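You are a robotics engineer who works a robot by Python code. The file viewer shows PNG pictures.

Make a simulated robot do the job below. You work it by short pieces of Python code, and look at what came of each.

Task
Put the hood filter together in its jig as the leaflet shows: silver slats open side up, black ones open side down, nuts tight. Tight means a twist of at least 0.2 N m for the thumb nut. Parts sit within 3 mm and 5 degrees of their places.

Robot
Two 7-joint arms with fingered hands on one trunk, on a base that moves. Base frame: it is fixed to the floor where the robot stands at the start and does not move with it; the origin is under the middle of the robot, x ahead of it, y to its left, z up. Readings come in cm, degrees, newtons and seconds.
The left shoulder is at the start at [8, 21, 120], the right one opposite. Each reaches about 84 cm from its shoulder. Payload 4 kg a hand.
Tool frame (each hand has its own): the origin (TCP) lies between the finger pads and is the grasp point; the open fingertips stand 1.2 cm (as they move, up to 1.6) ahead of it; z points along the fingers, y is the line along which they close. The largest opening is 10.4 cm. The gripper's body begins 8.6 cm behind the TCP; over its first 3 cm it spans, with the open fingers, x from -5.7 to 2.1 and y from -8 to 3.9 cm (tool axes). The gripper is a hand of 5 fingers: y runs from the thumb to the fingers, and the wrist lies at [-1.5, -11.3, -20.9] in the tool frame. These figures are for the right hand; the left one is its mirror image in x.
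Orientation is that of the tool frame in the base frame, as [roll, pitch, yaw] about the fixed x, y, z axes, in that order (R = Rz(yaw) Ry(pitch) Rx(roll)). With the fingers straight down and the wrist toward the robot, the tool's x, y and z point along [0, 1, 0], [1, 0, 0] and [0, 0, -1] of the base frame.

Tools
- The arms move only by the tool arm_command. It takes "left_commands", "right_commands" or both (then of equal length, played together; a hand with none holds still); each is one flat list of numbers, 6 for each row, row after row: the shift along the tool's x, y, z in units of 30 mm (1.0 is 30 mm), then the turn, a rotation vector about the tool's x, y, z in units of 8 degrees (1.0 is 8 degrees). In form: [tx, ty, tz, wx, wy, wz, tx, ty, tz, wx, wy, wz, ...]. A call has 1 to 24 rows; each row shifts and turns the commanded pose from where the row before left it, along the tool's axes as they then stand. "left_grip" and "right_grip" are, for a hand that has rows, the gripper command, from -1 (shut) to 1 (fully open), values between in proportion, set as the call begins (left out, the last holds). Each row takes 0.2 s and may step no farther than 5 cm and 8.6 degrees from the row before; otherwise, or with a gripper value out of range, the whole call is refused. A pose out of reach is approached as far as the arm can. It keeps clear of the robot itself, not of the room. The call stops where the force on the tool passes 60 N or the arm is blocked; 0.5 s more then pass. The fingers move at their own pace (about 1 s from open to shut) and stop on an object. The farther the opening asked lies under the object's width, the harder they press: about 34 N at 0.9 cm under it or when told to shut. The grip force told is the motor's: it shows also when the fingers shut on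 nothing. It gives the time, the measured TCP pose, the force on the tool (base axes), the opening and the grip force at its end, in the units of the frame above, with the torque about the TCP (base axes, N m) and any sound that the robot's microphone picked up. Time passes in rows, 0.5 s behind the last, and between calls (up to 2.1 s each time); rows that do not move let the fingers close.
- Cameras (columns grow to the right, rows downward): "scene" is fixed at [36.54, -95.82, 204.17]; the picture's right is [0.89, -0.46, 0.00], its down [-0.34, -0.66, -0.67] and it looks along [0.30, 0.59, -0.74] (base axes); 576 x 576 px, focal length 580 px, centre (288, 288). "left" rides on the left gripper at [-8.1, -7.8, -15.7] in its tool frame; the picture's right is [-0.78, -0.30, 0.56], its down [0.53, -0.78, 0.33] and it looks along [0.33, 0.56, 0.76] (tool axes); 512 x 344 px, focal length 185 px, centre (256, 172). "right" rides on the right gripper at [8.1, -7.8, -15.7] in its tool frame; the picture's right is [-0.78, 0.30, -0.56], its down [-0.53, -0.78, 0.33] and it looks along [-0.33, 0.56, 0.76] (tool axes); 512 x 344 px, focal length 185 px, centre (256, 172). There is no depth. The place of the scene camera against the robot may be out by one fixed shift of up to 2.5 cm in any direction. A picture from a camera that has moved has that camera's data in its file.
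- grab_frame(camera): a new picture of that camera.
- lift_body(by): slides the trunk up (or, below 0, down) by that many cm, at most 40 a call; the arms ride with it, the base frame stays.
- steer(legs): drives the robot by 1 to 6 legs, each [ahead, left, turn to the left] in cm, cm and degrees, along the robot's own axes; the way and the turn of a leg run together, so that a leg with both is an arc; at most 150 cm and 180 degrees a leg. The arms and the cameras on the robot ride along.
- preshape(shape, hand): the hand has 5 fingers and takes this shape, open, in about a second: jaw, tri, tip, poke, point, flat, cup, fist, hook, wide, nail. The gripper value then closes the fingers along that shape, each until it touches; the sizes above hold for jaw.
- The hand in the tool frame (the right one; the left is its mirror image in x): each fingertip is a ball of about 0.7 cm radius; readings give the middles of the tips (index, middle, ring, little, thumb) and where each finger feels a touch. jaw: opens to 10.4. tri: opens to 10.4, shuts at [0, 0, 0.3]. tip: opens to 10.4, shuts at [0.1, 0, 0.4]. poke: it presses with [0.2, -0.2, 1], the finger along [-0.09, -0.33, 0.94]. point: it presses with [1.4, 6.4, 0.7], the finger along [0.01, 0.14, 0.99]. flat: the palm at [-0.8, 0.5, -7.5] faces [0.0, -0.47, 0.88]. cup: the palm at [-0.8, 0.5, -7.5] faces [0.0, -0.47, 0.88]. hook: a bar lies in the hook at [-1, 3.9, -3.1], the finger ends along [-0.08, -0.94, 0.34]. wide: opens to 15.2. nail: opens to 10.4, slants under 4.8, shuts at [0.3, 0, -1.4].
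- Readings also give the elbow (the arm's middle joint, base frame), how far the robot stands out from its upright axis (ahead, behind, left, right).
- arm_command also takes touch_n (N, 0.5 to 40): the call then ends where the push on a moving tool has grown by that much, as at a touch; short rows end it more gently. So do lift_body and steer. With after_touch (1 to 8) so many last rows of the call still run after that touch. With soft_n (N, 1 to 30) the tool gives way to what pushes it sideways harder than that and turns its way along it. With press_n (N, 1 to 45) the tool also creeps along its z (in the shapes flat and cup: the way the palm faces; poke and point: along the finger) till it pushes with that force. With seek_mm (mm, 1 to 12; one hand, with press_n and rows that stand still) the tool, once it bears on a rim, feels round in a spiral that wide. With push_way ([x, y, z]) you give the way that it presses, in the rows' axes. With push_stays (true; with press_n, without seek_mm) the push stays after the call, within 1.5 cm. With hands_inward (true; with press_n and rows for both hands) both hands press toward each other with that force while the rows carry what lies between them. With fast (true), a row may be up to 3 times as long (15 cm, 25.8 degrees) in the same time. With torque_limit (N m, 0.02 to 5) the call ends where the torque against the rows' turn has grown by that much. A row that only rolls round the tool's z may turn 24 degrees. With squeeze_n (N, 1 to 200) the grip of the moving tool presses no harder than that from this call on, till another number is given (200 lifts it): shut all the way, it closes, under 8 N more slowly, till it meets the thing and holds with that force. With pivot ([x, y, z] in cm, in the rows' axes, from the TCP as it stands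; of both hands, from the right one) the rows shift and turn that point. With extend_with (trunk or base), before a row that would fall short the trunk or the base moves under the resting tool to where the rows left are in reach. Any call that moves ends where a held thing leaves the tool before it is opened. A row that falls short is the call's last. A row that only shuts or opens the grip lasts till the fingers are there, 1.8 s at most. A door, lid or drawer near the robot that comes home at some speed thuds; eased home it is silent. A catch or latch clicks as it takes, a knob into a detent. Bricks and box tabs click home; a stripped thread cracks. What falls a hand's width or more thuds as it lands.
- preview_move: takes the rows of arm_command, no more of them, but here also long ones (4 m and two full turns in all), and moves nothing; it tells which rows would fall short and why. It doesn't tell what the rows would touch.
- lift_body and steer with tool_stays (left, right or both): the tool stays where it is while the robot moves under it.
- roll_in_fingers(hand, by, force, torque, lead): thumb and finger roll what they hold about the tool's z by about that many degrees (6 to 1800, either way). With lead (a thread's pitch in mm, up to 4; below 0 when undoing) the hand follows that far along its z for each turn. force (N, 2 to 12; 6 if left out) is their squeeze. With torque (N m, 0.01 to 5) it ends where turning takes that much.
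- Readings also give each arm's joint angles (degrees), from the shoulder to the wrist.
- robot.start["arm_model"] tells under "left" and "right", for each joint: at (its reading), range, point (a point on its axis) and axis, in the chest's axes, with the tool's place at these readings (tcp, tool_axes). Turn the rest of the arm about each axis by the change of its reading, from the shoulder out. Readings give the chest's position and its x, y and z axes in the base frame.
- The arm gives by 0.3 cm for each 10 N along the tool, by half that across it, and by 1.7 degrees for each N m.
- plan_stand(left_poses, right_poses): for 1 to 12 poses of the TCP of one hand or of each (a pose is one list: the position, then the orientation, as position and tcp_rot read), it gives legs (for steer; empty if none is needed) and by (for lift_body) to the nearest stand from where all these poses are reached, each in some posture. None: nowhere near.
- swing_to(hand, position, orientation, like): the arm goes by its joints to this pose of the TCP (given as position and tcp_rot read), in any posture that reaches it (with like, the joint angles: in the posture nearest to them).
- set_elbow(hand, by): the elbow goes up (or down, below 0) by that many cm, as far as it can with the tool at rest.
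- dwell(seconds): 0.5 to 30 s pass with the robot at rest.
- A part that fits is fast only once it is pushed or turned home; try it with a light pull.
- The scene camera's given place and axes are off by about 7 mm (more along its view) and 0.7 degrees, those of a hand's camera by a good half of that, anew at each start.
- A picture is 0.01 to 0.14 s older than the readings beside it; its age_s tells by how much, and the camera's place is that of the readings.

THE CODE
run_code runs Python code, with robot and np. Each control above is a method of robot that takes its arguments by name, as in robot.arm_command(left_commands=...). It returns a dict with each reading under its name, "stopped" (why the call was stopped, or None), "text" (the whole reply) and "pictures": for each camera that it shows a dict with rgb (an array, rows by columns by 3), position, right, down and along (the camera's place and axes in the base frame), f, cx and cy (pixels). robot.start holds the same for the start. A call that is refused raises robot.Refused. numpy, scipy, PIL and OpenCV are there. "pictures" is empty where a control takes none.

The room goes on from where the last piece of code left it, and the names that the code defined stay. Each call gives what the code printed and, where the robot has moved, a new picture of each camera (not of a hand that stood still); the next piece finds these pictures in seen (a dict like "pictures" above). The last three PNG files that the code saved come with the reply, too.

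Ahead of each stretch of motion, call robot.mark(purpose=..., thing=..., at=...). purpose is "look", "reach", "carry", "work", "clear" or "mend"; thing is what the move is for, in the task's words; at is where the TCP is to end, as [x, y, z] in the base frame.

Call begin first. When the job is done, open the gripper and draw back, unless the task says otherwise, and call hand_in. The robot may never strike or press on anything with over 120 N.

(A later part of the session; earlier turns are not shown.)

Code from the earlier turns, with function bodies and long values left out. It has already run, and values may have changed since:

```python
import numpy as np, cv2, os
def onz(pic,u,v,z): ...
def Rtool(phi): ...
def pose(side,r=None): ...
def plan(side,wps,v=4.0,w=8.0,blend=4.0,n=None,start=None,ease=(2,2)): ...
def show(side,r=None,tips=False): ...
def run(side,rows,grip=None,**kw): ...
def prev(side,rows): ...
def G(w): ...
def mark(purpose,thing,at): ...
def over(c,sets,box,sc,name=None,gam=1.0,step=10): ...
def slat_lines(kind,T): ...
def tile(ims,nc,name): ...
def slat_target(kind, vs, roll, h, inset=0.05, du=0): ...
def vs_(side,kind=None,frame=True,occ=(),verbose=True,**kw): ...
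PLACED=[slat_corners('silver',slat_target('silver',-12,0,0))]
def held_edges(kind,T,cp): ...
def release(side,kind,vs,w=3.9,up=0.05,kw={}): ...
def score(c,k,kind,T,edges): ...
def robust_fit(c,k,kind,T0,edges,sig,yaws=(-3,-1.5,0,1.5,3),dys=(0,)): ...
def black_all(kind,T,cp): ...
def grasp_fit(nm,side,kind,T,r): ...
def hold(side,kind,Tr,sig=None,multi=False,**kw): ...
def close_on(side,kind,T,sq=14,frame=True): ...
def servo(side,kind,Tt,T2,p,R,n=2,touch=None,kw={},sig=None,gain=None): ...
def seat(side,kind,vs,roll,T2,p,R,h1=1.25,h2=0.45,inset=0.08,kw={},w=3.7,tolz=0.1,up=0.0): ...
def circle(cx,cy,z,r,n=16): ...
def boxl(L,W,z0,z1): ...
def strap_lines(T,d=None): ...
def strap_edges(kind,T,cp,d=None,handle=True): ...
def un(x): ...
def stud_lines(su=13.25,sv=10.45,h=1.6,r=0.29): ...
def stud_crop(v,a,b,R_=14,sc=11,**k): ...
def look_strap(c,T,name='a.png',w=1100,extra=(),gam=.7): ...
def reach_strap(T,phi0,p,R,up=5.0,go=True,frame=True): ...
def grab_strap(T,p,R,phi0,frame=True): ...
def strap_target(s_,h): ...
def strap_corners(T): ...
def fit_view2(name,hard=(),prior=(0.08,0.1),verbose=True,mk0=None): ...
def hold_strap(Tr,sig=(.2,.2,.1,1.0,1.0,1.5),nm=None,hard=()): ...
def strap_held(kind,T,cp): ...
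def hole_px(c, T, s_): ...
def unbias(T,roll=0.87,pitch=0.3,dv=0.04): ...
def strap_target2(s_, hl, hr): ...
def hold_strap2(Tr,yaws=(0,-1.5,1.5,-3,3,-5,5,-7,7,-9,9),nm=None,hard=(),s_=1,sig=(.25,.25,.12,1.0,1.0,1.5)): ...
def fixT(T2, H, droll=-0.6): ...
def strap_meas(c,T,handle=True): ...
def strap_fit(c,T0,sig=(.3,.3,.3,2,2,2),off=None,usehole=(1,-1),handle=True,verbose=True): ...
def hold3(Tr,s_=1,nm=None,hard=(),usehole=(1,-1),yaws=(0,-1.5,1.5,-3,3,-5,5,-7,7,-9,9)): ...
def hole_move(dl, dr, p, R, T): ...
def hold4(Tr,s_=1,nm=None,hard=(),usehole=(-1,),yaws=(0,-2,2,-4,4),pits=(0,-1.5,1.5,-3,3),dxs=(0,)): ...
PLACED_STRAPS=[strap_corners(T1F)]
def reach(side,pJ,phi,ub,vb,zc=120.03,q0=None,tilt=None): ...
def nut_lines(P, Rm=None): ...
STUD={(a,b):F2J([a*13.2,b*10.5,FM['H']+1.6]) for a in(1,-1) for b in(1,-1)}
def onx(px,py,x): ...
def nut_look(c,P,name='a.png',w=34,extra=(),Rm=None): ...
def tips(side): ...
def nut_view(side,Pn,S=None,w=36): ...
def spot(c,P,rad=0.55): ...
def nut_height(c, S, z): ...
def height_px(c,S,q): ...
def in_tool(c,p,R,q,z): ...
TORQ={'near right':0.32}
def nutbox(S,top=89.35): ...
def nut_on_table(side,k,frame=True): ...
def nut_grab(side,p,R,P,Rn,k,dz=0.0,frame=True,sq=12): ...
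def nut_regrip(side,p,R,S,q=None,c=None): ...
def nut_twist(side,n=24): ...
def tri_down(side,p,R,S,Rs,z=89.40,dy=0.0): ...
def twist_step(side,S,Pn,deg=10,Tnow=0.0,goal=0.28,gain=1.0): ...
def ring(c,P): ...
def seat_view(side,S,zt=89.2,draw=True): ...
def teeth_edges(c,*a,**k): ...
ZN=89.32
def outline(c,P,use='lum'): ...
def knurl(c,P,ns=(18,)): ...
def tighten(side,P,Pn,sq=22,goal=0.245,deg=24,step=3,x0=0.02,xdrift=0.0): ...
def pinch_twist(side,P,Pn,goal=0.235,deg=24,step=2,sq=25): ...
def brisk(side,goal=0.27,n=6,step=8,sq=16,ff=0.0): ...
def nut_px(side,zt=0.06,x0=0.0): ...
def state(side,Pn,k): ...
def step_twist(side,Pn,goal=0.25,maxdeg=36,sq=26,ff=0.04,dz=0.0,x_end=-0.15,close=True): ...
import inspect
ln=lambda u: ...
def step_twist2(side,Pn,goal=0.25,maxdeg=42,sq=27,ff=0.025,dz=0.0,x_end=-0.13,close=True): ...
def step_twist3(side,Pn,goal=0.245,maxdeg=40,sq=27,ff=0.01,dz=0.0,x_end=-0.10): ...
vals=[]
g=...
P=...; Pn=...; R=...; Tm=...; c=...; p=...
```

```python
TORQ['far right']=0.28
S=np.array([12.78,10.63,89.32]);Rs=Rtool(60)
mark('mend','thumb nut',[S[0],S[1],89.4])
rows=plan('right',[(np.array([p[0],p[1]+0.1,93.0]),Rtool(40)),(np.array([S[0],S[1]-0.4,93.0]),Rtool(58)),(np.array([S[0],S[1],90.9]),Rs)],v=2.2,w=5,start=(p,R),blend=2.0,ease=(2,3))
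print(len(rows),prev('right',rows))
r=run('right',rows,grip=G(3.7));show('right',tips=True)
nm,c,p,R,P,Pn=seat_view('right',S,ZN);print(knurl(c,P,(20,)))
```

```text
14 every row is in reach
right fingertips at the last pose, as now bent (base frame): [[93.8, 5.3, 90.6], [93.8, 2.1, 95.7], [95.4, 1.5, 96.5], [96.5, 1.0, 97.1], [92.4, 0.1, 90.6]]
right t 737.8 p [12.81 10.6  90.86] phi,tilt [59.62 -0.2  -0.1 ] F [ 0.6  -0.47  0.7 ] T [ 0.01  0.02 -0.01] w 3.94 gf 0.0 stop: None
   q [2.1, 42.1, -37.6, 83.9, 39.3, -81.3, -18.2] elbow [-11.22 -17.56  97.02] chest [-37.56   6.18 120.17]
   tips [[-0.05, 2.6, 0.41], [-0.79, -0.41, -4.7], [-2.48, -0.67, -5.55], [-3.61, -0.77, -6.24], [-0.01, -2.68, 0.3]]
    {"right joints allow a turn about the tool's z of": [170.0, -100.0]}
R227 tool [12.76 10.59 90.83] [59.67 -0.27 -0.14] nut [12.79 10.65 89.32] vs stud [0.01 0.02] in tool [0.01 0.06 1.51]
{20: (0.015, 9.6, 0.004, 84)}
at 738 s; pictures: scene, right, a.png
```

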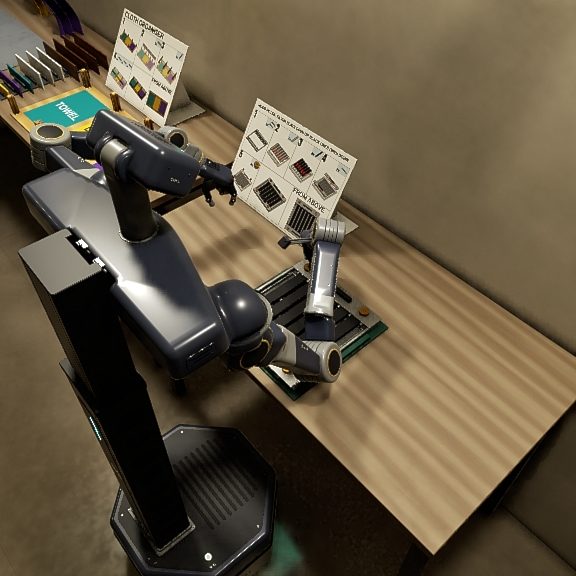

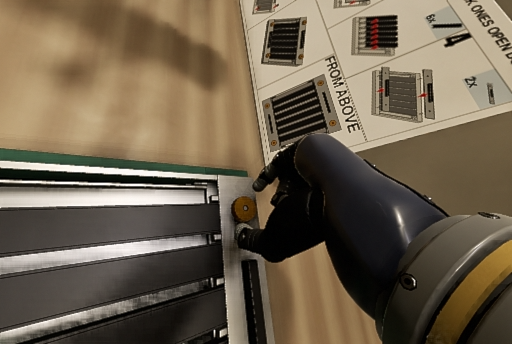

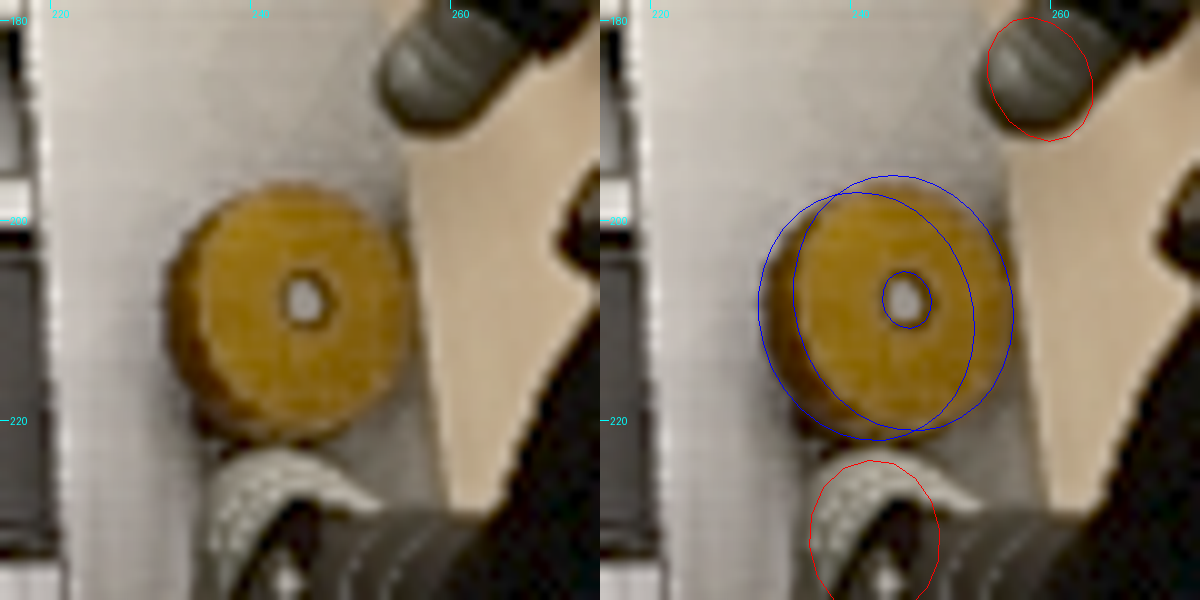

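```python
r=run('right',np.tile([(Pn[0]+0.03)/9,(Pn[1]+0.04)/9,(Pn[2]-0.07)/9,0,0,0],(3,1)),touch_n=3);show('right',tips=True)
nm,c,p,R,P,Pn=seat_view('right',P,ZN);print(knurl(c,P,(20,)))
if abs(Pn[0]+0.04)<0.14 and abs(Pn[1]+0.03)<0.14 and abs(Pn[2]-0.06)<0.1:
    mark('work','thumb nut',[P[0],P[1],89.4])
    Tm=step_twist3('right',np.array([0,-0.05,0]),goal=0.262,sq=32,ff=0.02,x_end=-0.08,maxdeg=42);print(Tm)
    r=run('right',np.zeros((2,6)),grip=G(3.8));show('right',tips=True)
    nm,c,p,R,P,Pn=seat_view('right',P,ZN);print(knurl(c,P,(20,)))
```

```text
right t 738.9 p [12.76 10.73 89.44] phi,tilt [59.62 -0.2  -0.2 ] F [-0.71 -0.74  0.4 ] T [ 0.    0.01 -0.01] w 3.94 gf 0.0 stop: None
   q [3.1, 41.2, -39.8, 83.1, 39.3, -78.8, -18.3] elbow [-11.69 -17.83  96.54] chest [-37.43   6.23 120.17]
   tips [[-0.05, 2.6, 0.41], [-0.79, -0.41, -4.7], [-2.48, -0.67, -5.55], [-3.61, -0.77, -6.24], [-0.01, -2.68, 0.3]]
    {"right joints allow a turn about the tool's z of": [170.0, -100.0]}
R228 tool [12.73 10.79 89.37] [59.67 -0.29 -0.17] nut [12.81 10.64 89.32] vs stud [ 0.03 -0.01] in tool [-0.15 -0.08  0.05]
{20: (0.01, 6.7, 0.005, 98)}
t 740.5 phi 59.7 T 0.01 Ftool [ 3.4 -0.5  0.4] gf 30.4 nut [-0.44 -0.05] index [0.11 1.52 0.23] thumb [ 0.12 -1.73  0.25] knurl (0.006, 10.3, 0.004, 89) 
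    touch [[0.09, 1.22, 0.25], None, None, None, [0.07, -1.29, 0.26]]
starts to slide
0.01
right t 741.9 p [12.81 10.74 89.48] phi,tilt [59.82 -0.1  -0.  ] F [-0.29  0.08 -0.4 ] T [ 0.02 -0.01  0.  ] w 4.05 gf 0.0 stop: None
   q [3.1, 41.4, -39.7, 82.9, 39.7, -79.0, -18.5] elbow [-11.61 -17.88  96.51] chest [-37.47   6.06 120.04]
   tips [[0.02, 2.63, 0.32], [-0.91, -0.43, -4.82], [-2.49, -0.68, -5.64], [-3.64, -0.8, -6.32], [-0.03, -2.65, 0.31]]
    {'left_mean force': [-0.14, 0.43, -0.35], 'right_mean force': [-1.44, 0.13, -0.07], "right joints allow a turn about the tool's z of": [170.0, -100.0]}
R230 tool [12.72 10.76 89.42] [59.88 -0.18  0.16] nut [12.77 10.62 89.32] vs stud [-0.04 -0.02] in tool [-0.11 -0.09  0.1 ]
{20: (0.007, 9.4, 0.004, 102)}
at 742 s; pictures: scene, right, a.png
```

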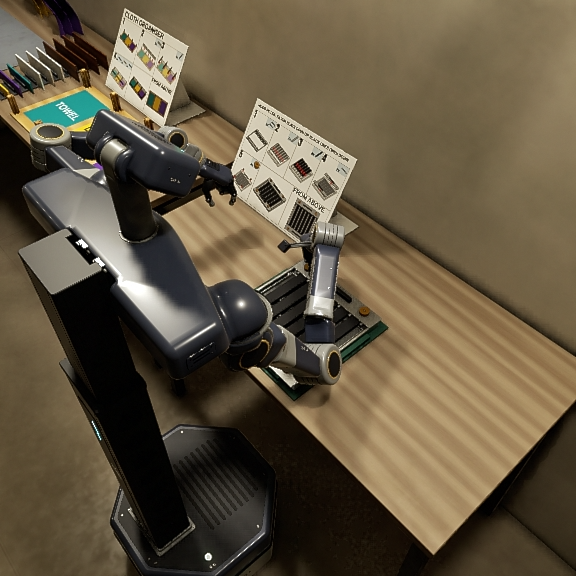

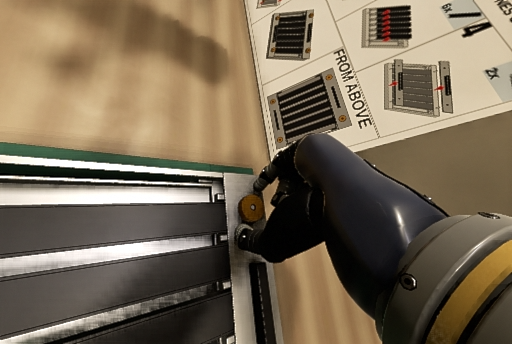

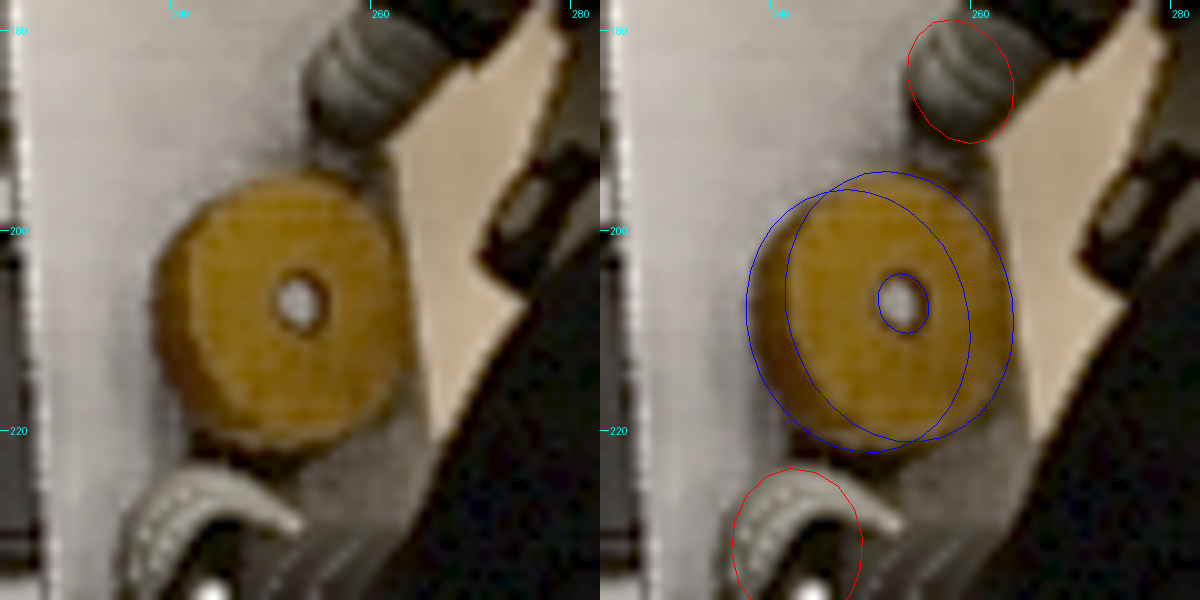

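```python
r=run('right',np.array([[(Pn[0]-0.04)/3,(Pn[1]+0.04)/3,0.04/3,0,0,0]]),grip=G(3.4));show('right',tips=True)
nm,c,p,R,P,Pn=seat_view('right',P,ZN);print(knurl(c,P,(20,)))
if abs(Pn[0]-0.01)<0.08 and abs(Pn[1]+0.03)<0.14 and abs(Pn[2]-0.06)<0.1:
    Tm=step_twist3('right',np.array([0,-0.05,0]),goal=0.262,sq=30,ff=0.015,x_end=-0.08,maxdeg=42);print(Tm)
    r=run('right',np.zeros((2,6)),grip=G(3.8));show('right',tips=True)
    nm,c,p,R,P,Pn=seat_view('right',P,ZN);print(knurl(c,P,(20,)))
```

```text
right t 742.6 p [12.97 10.58 89.53] phi,tilt [59.82 -0.1  -0.  ] F [-0.16 -0.99  0.4 ] T [-0.01  0.01  0.  ] w 3.16 gf 0.1 stop: None
   q [3.1, 41.4, -39.6, 82.6, 39.8, -78.9, -18.8] elbow [-11.5  -17.59  96.43] chest [-37.48   6.05 120.04]
   tips [[0.11, 1.81, 0.26], [-0.83, -0.44, -4.85], [-2.5, -0.7, -5.67], [-3.64, -0.8, -6.32], [0.08, -1.86, 0.19]]
    {'right_touch': [[-0.01, 1.29, 0.28], None, None, None, [0.14, -1.32, 0.18]], "right joints allow a turn about the tool's z of": [170.0, -100.0]}
R231 tool [13.02 10.63 89.55] [59.91 -0.2   0.11] nut [13.09 10.62 89.32] vs stud [ 0.32 -0.01] in tool [-0.07  0.03  0.23]
{20: (0.005, 9.9, 0.004, 99)}
at 743 s; pictures: scene, right, a.png
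```

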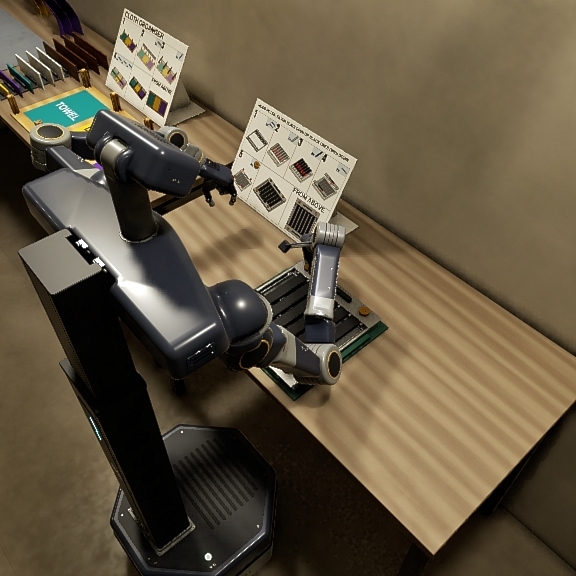

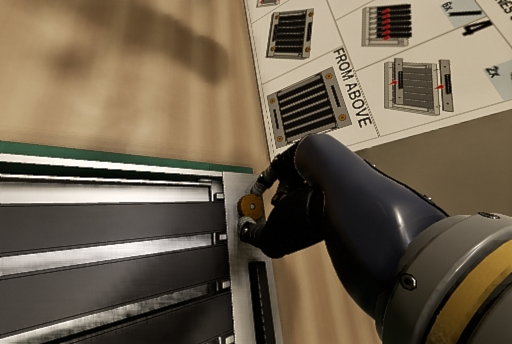

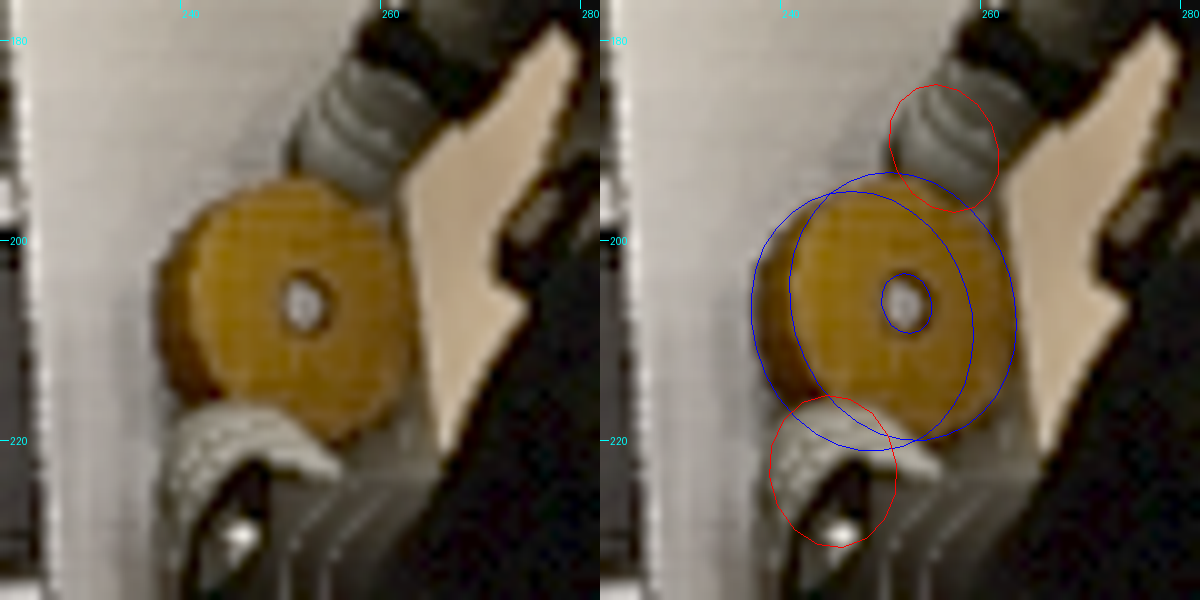

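```python
r=run('right',np.array([[0,0,0,0,0,0],[-0.04/3,0.04/3,0.15/3,0,0,0]]),grip=G(3.7));show('right',tips=True)
nm,c,p,R,P,Pn=seat_view('right',P,ZN);print(knurl(c,P,(20,)))
print(nut_px('right',zt=pose('right')[0][2]-0.05-ZN)[4])
```

```text
right t 743.3 p [13.05 10.62 89.27] phi,tilt [59.82 -0.1  -0.  ] F [0.32 0.43 1.  ] T [0.06 0.   0.  ] w 3.77 gf 0.1 stop: None
   q [3.1, 41.4, -39.6, 82.2, 39.9, -78.6, -19.0] elbow [-11.5  -17.59  96.43] chest [-37.48   6.07 120.04]
   tips [[0.01, 2.62, 0.36], [-0.72, -0.4, -4.8], [-2.47, -0.69, -5.61], [-3.6, -0.84, -6.1], [-0.05, -2.72, 0.36]]
    {"right joints allow a turn about the tool's z of": [170.0, -100.0]}
R232 tool [12.96 10.69 89.22] [59.89 -0.27  0.06] nut [12.8  10.64 89.32] vs stud [-0.29  0.02] in tool [ 0.11 -0.12 -0.1 ]
{20: (0.008, 9.4, 0.003, 120)}
[ 0.11 -0.12 -0.1 ]
at 743 s; pictures: scene, right, a.png
```

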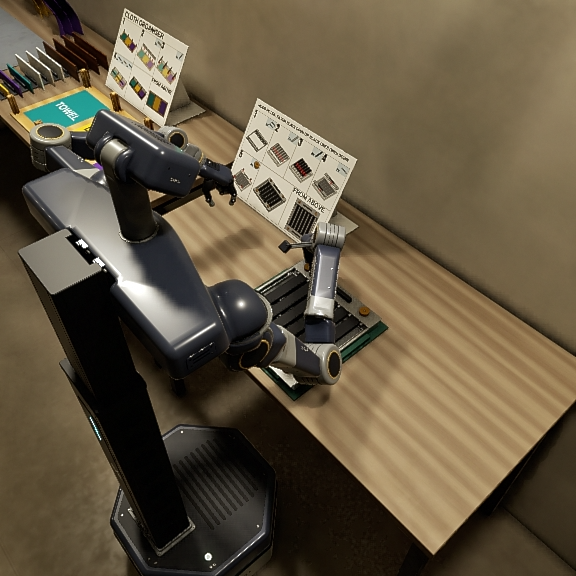

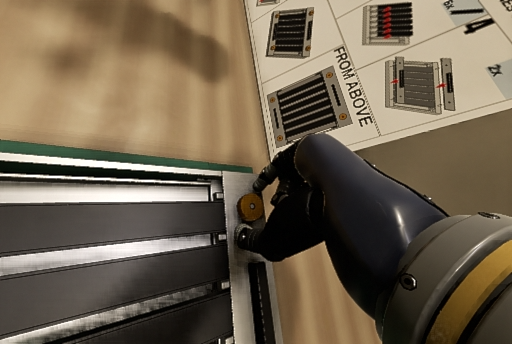

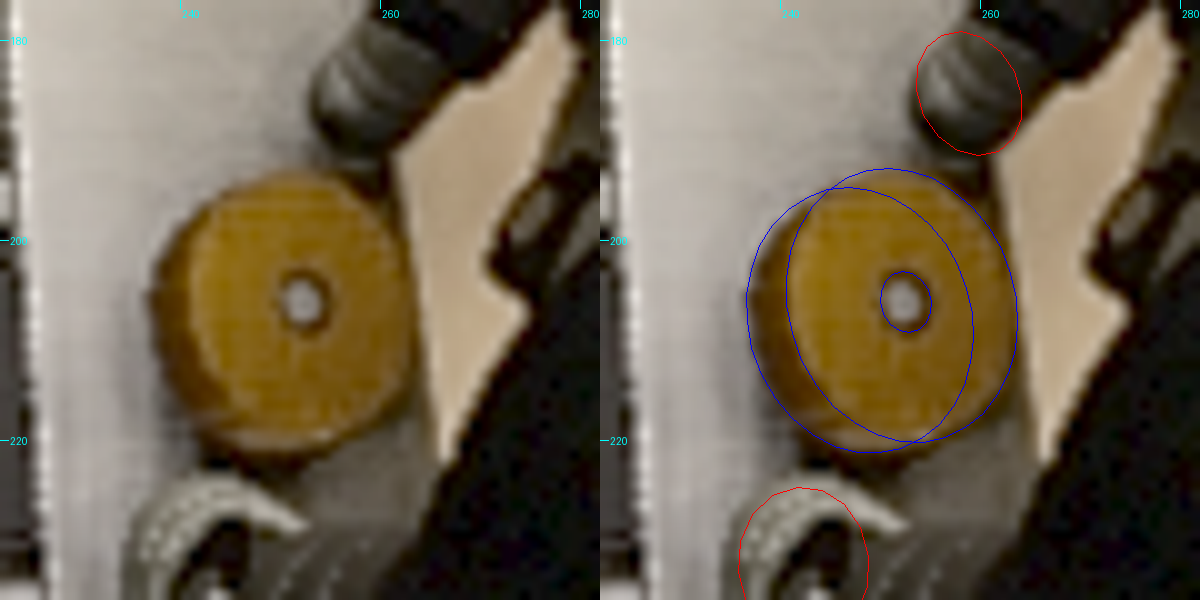

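```python
Tm=step_twist3('right',np.array([0,-0.05,0]),goal=0.262,sq=30,ff=0.015,x_end=-0.08,maxdeg=42);print(Tm)
r=run('right',np.zeros((2,6)),grip=G(3.8));show('right',tips=True)
nm,c,p,R,P,Pn=seat_view('right',P,ZN);print(knurl(c,P,(20,)))
```

```text
t 745.0 phi 59.7 T -0.01 Ftool [-3.3 -1.1 -0.4] gf 27.5 nut [0.19 0.04] index [-0.06  1.59  0.3 ] thumb [ 0.02 -1.7   0.24] knurl (0.012, 11.7, 0.004, 77) 
    touch [[0.11, 1.23, 0.23], None, None, None, [0.1, -1.23, 0.27]]
t 746.1 phi 53.9 T 0.02 Ftool [-4.5 -0.1  0. ] gf 26.5 nut [0.07 0.05] index [-0.06  1.59  0.3 ] thumb [-0.14 -1.64  0.23] knurl (0.005, 11.3, 0.004, 82) 
    touch [[0.1, 1.19, 0.31], None, None, None, [-0.07, -1.31, 0.19]]
t 747.0 phi 47.9 T 0.07 Ftool [-6.  -1.2 -0.2] gf 25.0 nut [0.03 0.05] index [0.08 1.66 0.32] thumb [-0.24 -1.66  0.18] knurl (0.008, 10.1, 0.002, 96) 
    touch [[0.3, 1.17, 0.36], None, None, None, [-0.09, -1.35, 0.16]]
t 748.1 phi 41.9 T 0.18 Ftool [-5.2 -1.4  0.1] gf 26.0 nut [0.09 0.01] index [0.24 1.55 0.29] thumb [-0.4  -1.73  0.24] knurl (0.013, 10.0, 0.003, 114) 
    touch [[0.24, 1.21, 0.34], None, None, None, [-0.04, -1.34, 0.22]]
t 748.8 phi 39.0 T 0.25 Ftool [-7.9 -1.4  0.4] gf 25.7 nut [ 0.09 -0.  ] index [0.16 1.57 0.28] thumb [-0.25 -1.7   0.21] knurl (0.009, 9.3, 0.003, 120) 
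    touch [[0.16, 1.16, 0.29], None, None, None, [-0.14, -1.3, 0.18]]
starts to slide
0.25
right t 750.9 p [12.91 10.6  89.28] phi,tilt [39.02 -0.1   0.  ] F [-0.65  0.27  0.  ] T [0.   0.   0.01] w 4.02 gf 0.1 stop: None
   q [-0.1, 37.5, -39.7, 88.2, 22.4, -79.3, 4.9] elbow [-13.26 -16.76  95.36] chest [-37.58   6.17 120.06]
   tips [[-0.03, 2.62, 0.49], [-0.91, -0.39, -4.82], [-2.5, -0.61, -5.57], [-3.63, -0.73, -6.31], [-0.04, -2.72, 0.27]]
    {'left_mean force': [-0.07, 0.16, -0.03], 'right_mean force': [1.06, -1.02, -0.15], "right joints allow a turn about the tool's z of": [150.0, -120.0]}
R239 tool [12.94 10.65 89.18] [38.97 -0.07  0.06] nut [12.8  10.63 89.32] vs stud [ 0.   -0.01] in tool [ 0.07 -0.12 -0.14]
{20: (0.003, 6.1, 0.004, 118)}
at 751 s; pictures: scene, right, a.png
```

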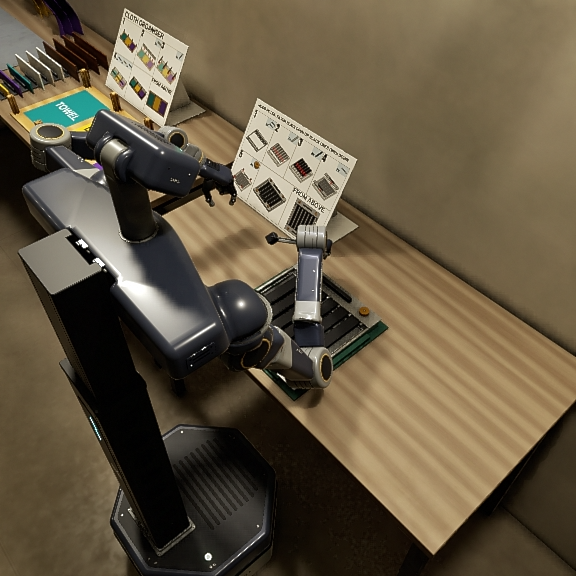

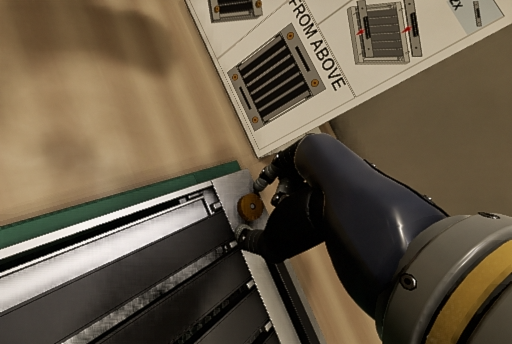

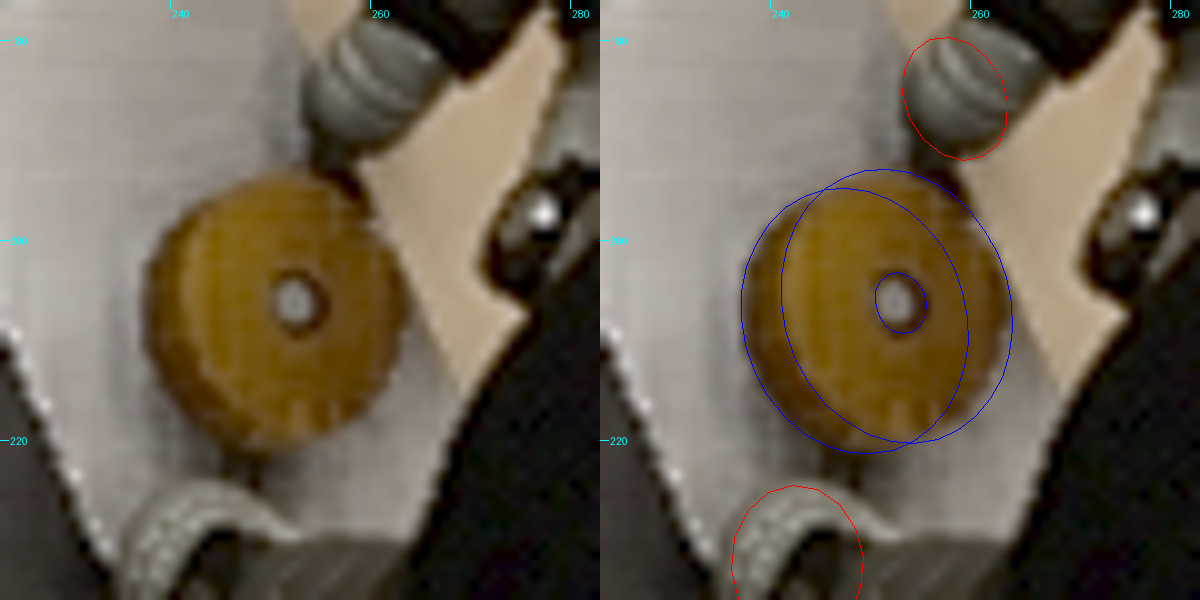

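```python
TORQ['far left']=0.25
end=np.array([-10,-20,105.])
mark('clear','hood filter',end)
rows=plan('right',[(np.array([p[0]-0.1,p[1],96.5]),Rtool(39)),(np.array([2,-4,103.]),Rtool(42)),(end,Rtool(45))],v=3.2,w=6,start=(p,R),blend=4.0,ease=(3,3))
print(len(rows),prev('right',rows))
zs=np.cumsum(-rows[:,2]*3);print(zs.round(1))
k=int(np.argmax(zs>3.5))+1
r=run('right',rows[:k]);show('right')
if not r['stopped']:
    r=run('right',rows[k:],grip=1.0);show('right',tips=True);show('left',tips=True)
```

```text
17 every row is in reach
right fingertips at the last pose, as now bent (base frame): [[79.8, -30.3, 104.7], [79.0, -33.4, 109.8], [80.3, -34.3, 110.6], [81.2, -35.0, 111.3], [77.1, -34.9, 104.7]]
[ 0.9  2.7  5.4  7.9  9.1 10.2 11.3 12.3 13.3 13.9 14.3 14.6 15.  15.3 15.5 15.7 15.8]
right t 752.0 p [12.39 10.86 94.76] phi,tilt [39.02 -0.2   0.  ] F [-0.26  0.17 -0.6 ] T [ 0.02  0.05 -0.03] w 4.02 gf 0.1 stop: None
   q [-2.1, 43.7, -37.3, 91.8, 24.9, -88.0, 7.9] elbow [-10.55 -16.1   97.45] chest [-37.59   6.16 120.06]
    {"right joints allow a turn about the tool's z of": [70.0, -130.0]}
right t 755.2 p [-10.32 -19.87 104.97] phi,tilt [45.02 -0.   -0.2 ] F [ 0.02 -0.32 -0.4 ] T [0.01 0.03 0.  ] w 9.51 gf 0.1 stop: None
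   q [83.3, 49.4, -38.5, 134.3, 96.2, -115.4, -10.0] elbow [-29.27 -36.62  99.38] chest [-37.58   6.   120.05]
   tips [[0.01, 5.36, 0.39], [-0.89, -0.42, -4.72], [-2.45, -0.74, -5.6], [-3.7, -0.75, -6.18], [0.05, -5.98, 0.09]]
    {"right joints allow a turn about the tool's z of": [20.0, -130.0]}
left t 755.2 p [ 7.16 41.77 95.67] phi,tilt [-35.48   0.1   -0.2 ] F [-0.22 -0.46 -0.1 ] T [ 0.04  0.01 -0.02] w 3.82 gf 0.1 stop: None
   q [88.0, 95.0, -101.5, 97.8, 114.9, -45.8, -35.9] elbow [-29.8   56.7  123.17] chest [-37.58   6.   120.05]
   tips [[0.02, 2.68, 0.43], [0.79, -0.37, -4.73], [2.52, -0.73, -5.57], [3.57, -0.84, -6.06], [0.01, -2.7, 0.26]]
    {"right joints allow a turn about the tool's z of": [20.0, -130.0]}
at 755 s; pictures: scene, right
```

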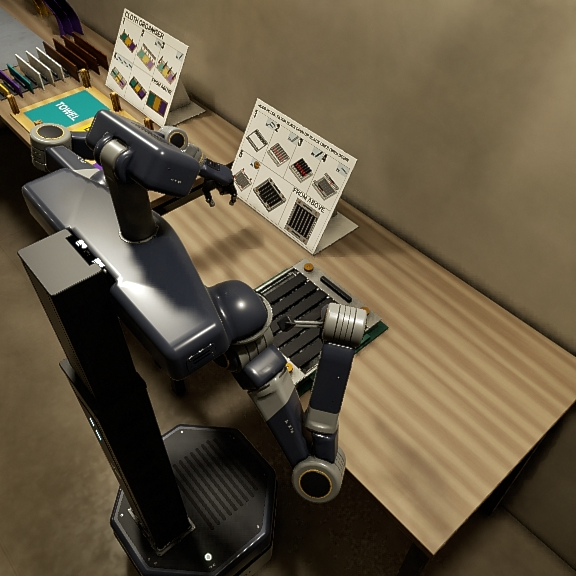

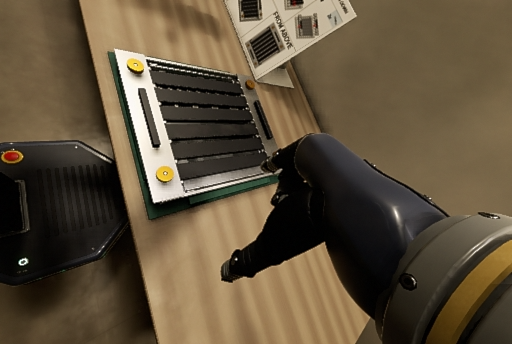

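```python
nm,c,p,R=vs_('right',frame=False);c=fit_view2(nm,hard=PLACED_STRAPS)
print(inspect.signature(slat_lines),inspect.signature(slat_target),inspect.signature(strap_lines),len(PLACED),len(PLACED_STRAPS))
for k_,S_ in STUD.items():
    try:
        q=onz(c,*ring(c,np.array([S_[0],S_[1],ZN])),ZN);print(k_,q,(q-S_)[:2])
    except Exception as e:print(k_,e)
b=(100,35,300,225)
L=[(np.concatenate([nut_lines(np.array([S_[0],S_[1],ZN])) for S_ in STUD.values()]),(0,0,255))]
tile([over(c,[],b,4.5,gam=.7,step=20),over(c,L,b,4.5,gam=.7,step=20)],2,'a.png')
c1=fit_view2('R211',hard=PLACED_STRAPS,verbose=False)
print(TORQ)
```

```text
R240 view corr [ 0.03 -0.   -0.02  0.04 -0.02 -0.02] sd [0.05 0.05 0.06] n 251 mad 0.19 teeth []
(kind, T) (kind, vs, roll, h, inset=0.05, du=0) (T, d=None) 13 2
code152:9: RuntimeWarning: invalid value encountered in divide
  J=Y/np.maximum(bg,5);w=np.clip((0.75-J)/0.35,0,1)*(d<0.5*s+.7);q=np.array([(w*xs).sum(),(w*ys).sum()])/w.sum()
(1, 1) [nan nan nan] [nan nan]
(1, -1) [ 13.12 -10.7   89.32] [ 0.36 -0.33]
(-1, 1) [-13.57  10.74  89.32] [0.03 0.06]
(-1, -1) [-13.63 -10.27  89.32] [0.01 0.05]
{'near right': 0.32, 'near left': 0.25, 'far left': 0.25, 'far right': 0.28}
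at 757 s; pictures: a.png
```

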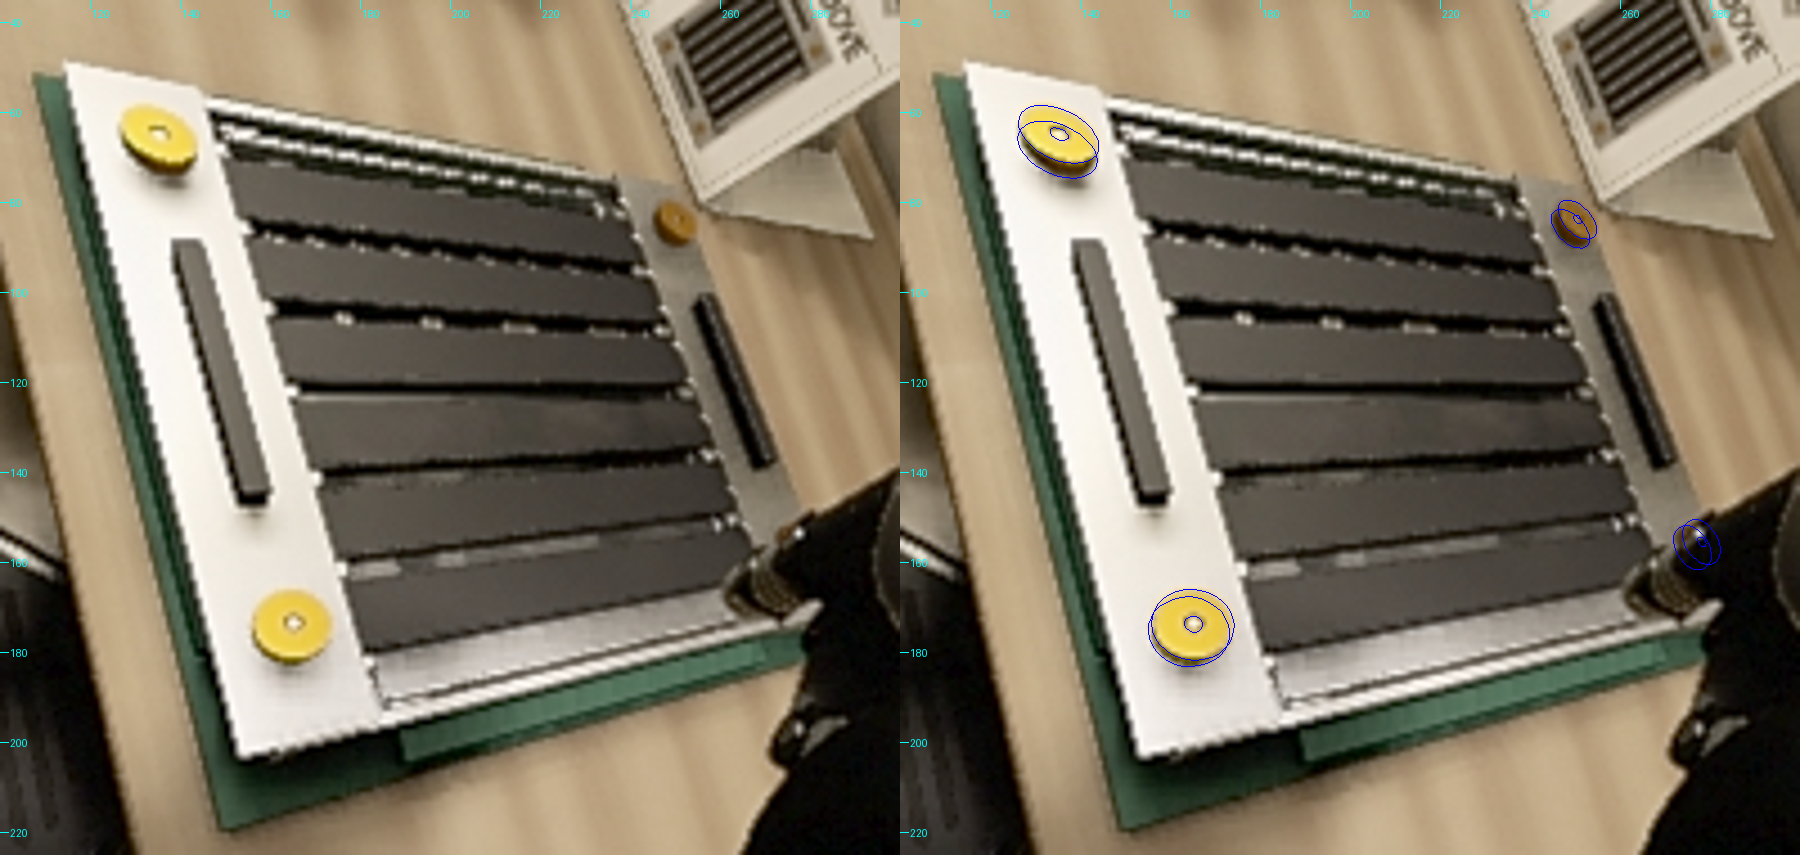

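```python
print(type(PLACED[-1]),[type(x) for x in PLACED[-1]] if isinstance(PLACED[-1],(tuple,list)) else None)
try:
    L=[(slat_lines(k_,T_),(255,0,0)) for k_,T_ in [x[:2] for x in PLACED[7:]]]
    c2=fit_view2('R226',hard=PLACED_STRAPS,verbose=False)
    tile([over(c,L,(100,35,300,225),4.5,gam=.7,step=20),over(c2,L,(0,0,290,276),3.1,gam=.7,step=40)],2,'a.png')
except Exception as e:
    import traceback;traceback.print_exc();print(PLACED[-1])
```

```text
<class 'numpy.ndarray'> None
Traceback (most recent call last):
  File "code221", line 3, in <module>
    L=[(slat_lines(k_,T_),(255,0,0)) for k_,T_ in [x[:2] for x in PLACED[7:]]]
        ~~~~~~~~~~^^^^^^^
  File "code18", line 79, in slat_lines
    L,W,H=DIM[kind];Ls=[];zc=0 if kind=='silver' else H
          ~~~^^^^^^
TypeError: unhashable type: 'numpy.ndarray'
[[-11.86  -7.32  86.46]
 [-11.86  -7.32  87.58]
 [-11.85  -4.32  86.46]
 [-11.85  -4.32  87.58]
 [ 10.99  -7.37  86.46]
 [ 10.99  -7.37  87.58]
 [ 11.    -4.37  86.46]
 [ 11.    -4.37  87.58]]
at 757 s; pictures: none, as the robot has not moved
```

```python
print(np.asarray(stud_lines(13.2,10.5)).shape)
segs=[]
for B in PLACED:
    if B[:,2].max()>87.3:
        t=B[B[:,2]>B[:,2].mean()];cen=t.mean(0);t=t[np.argsort(np.arctan2(t[:,1]-cen[1],t[:,0]-cen[0]))]
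        print(cen)
        segs+=[[t[i],t[(i+1)%4]] for i in range(4)]
L=[(np.array(segs),(255,0,0))]
c2=fit_view2('R226',hard=PLACED_STRAPS,verbose=False)
tile([over(c,L,(100,35,300,225),4.5,gam=.7,step=20),over(c2,L,(0,0,290,276),3.1,gam=.7,step=40)],2,'a.png')
```

```text
(128, 2, 3)
[-0.4  10.15 87.58]
[-0.41  6.15 87.58]
[-0.42  2.15 87.58]
[-0.42 -1.85 87.58]
[-0.44 -9.85 87.58]
[-0.43 -5.85 87.58]
at 757 s; pictures: a.png
```

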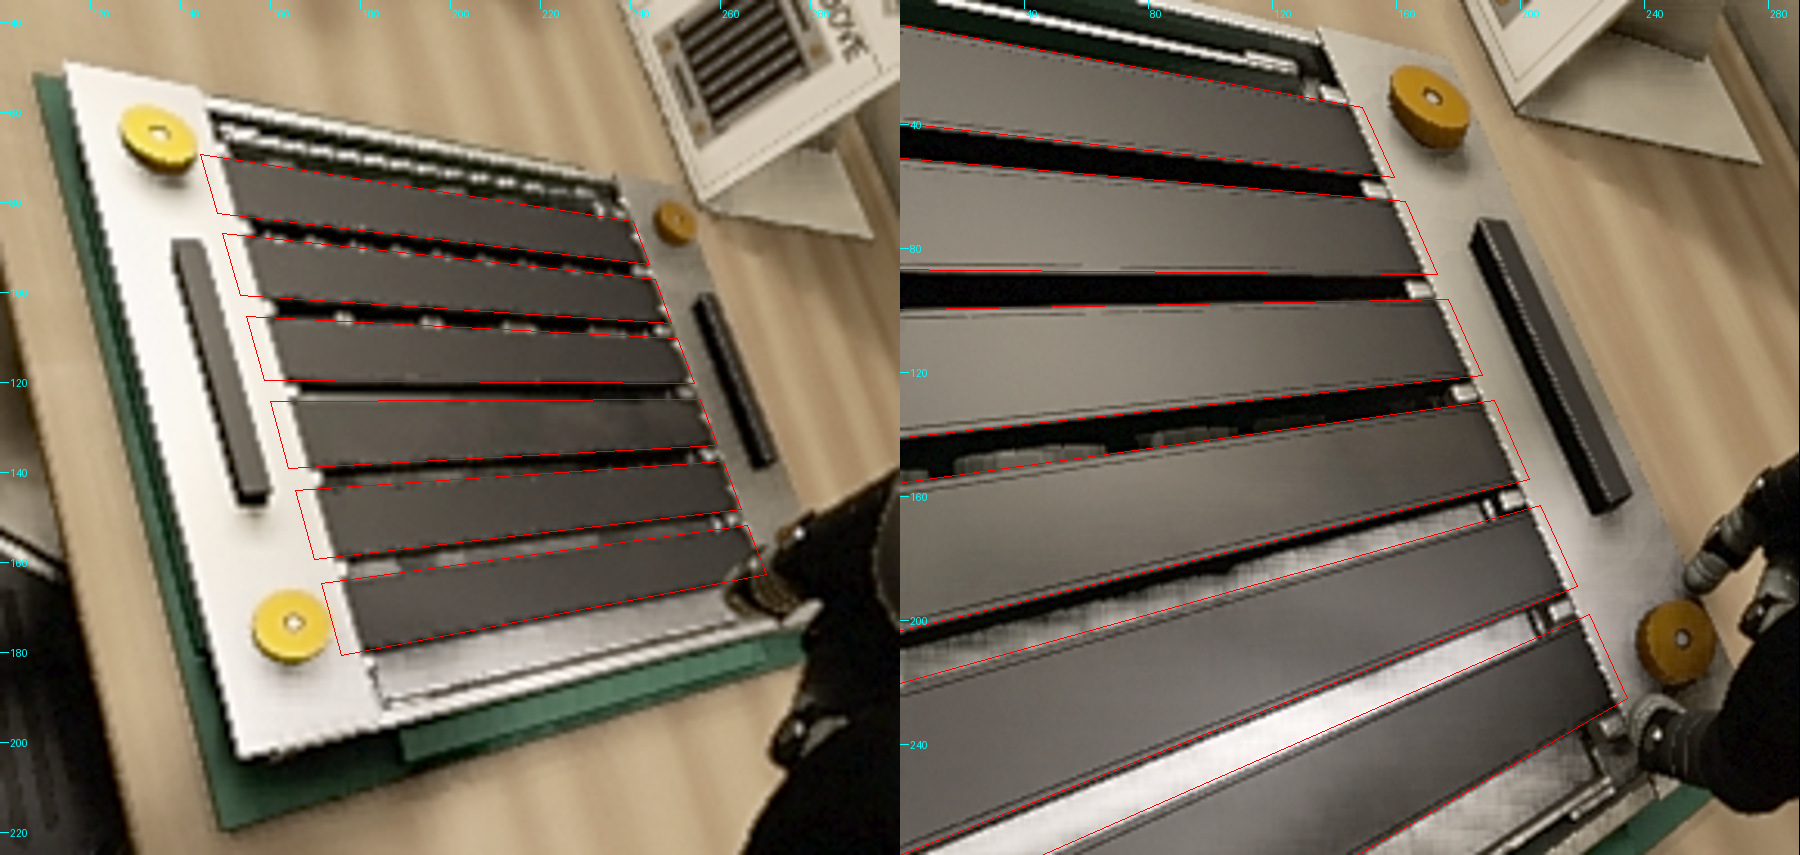

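Request:
hand_in()

```text
Handed in.
```

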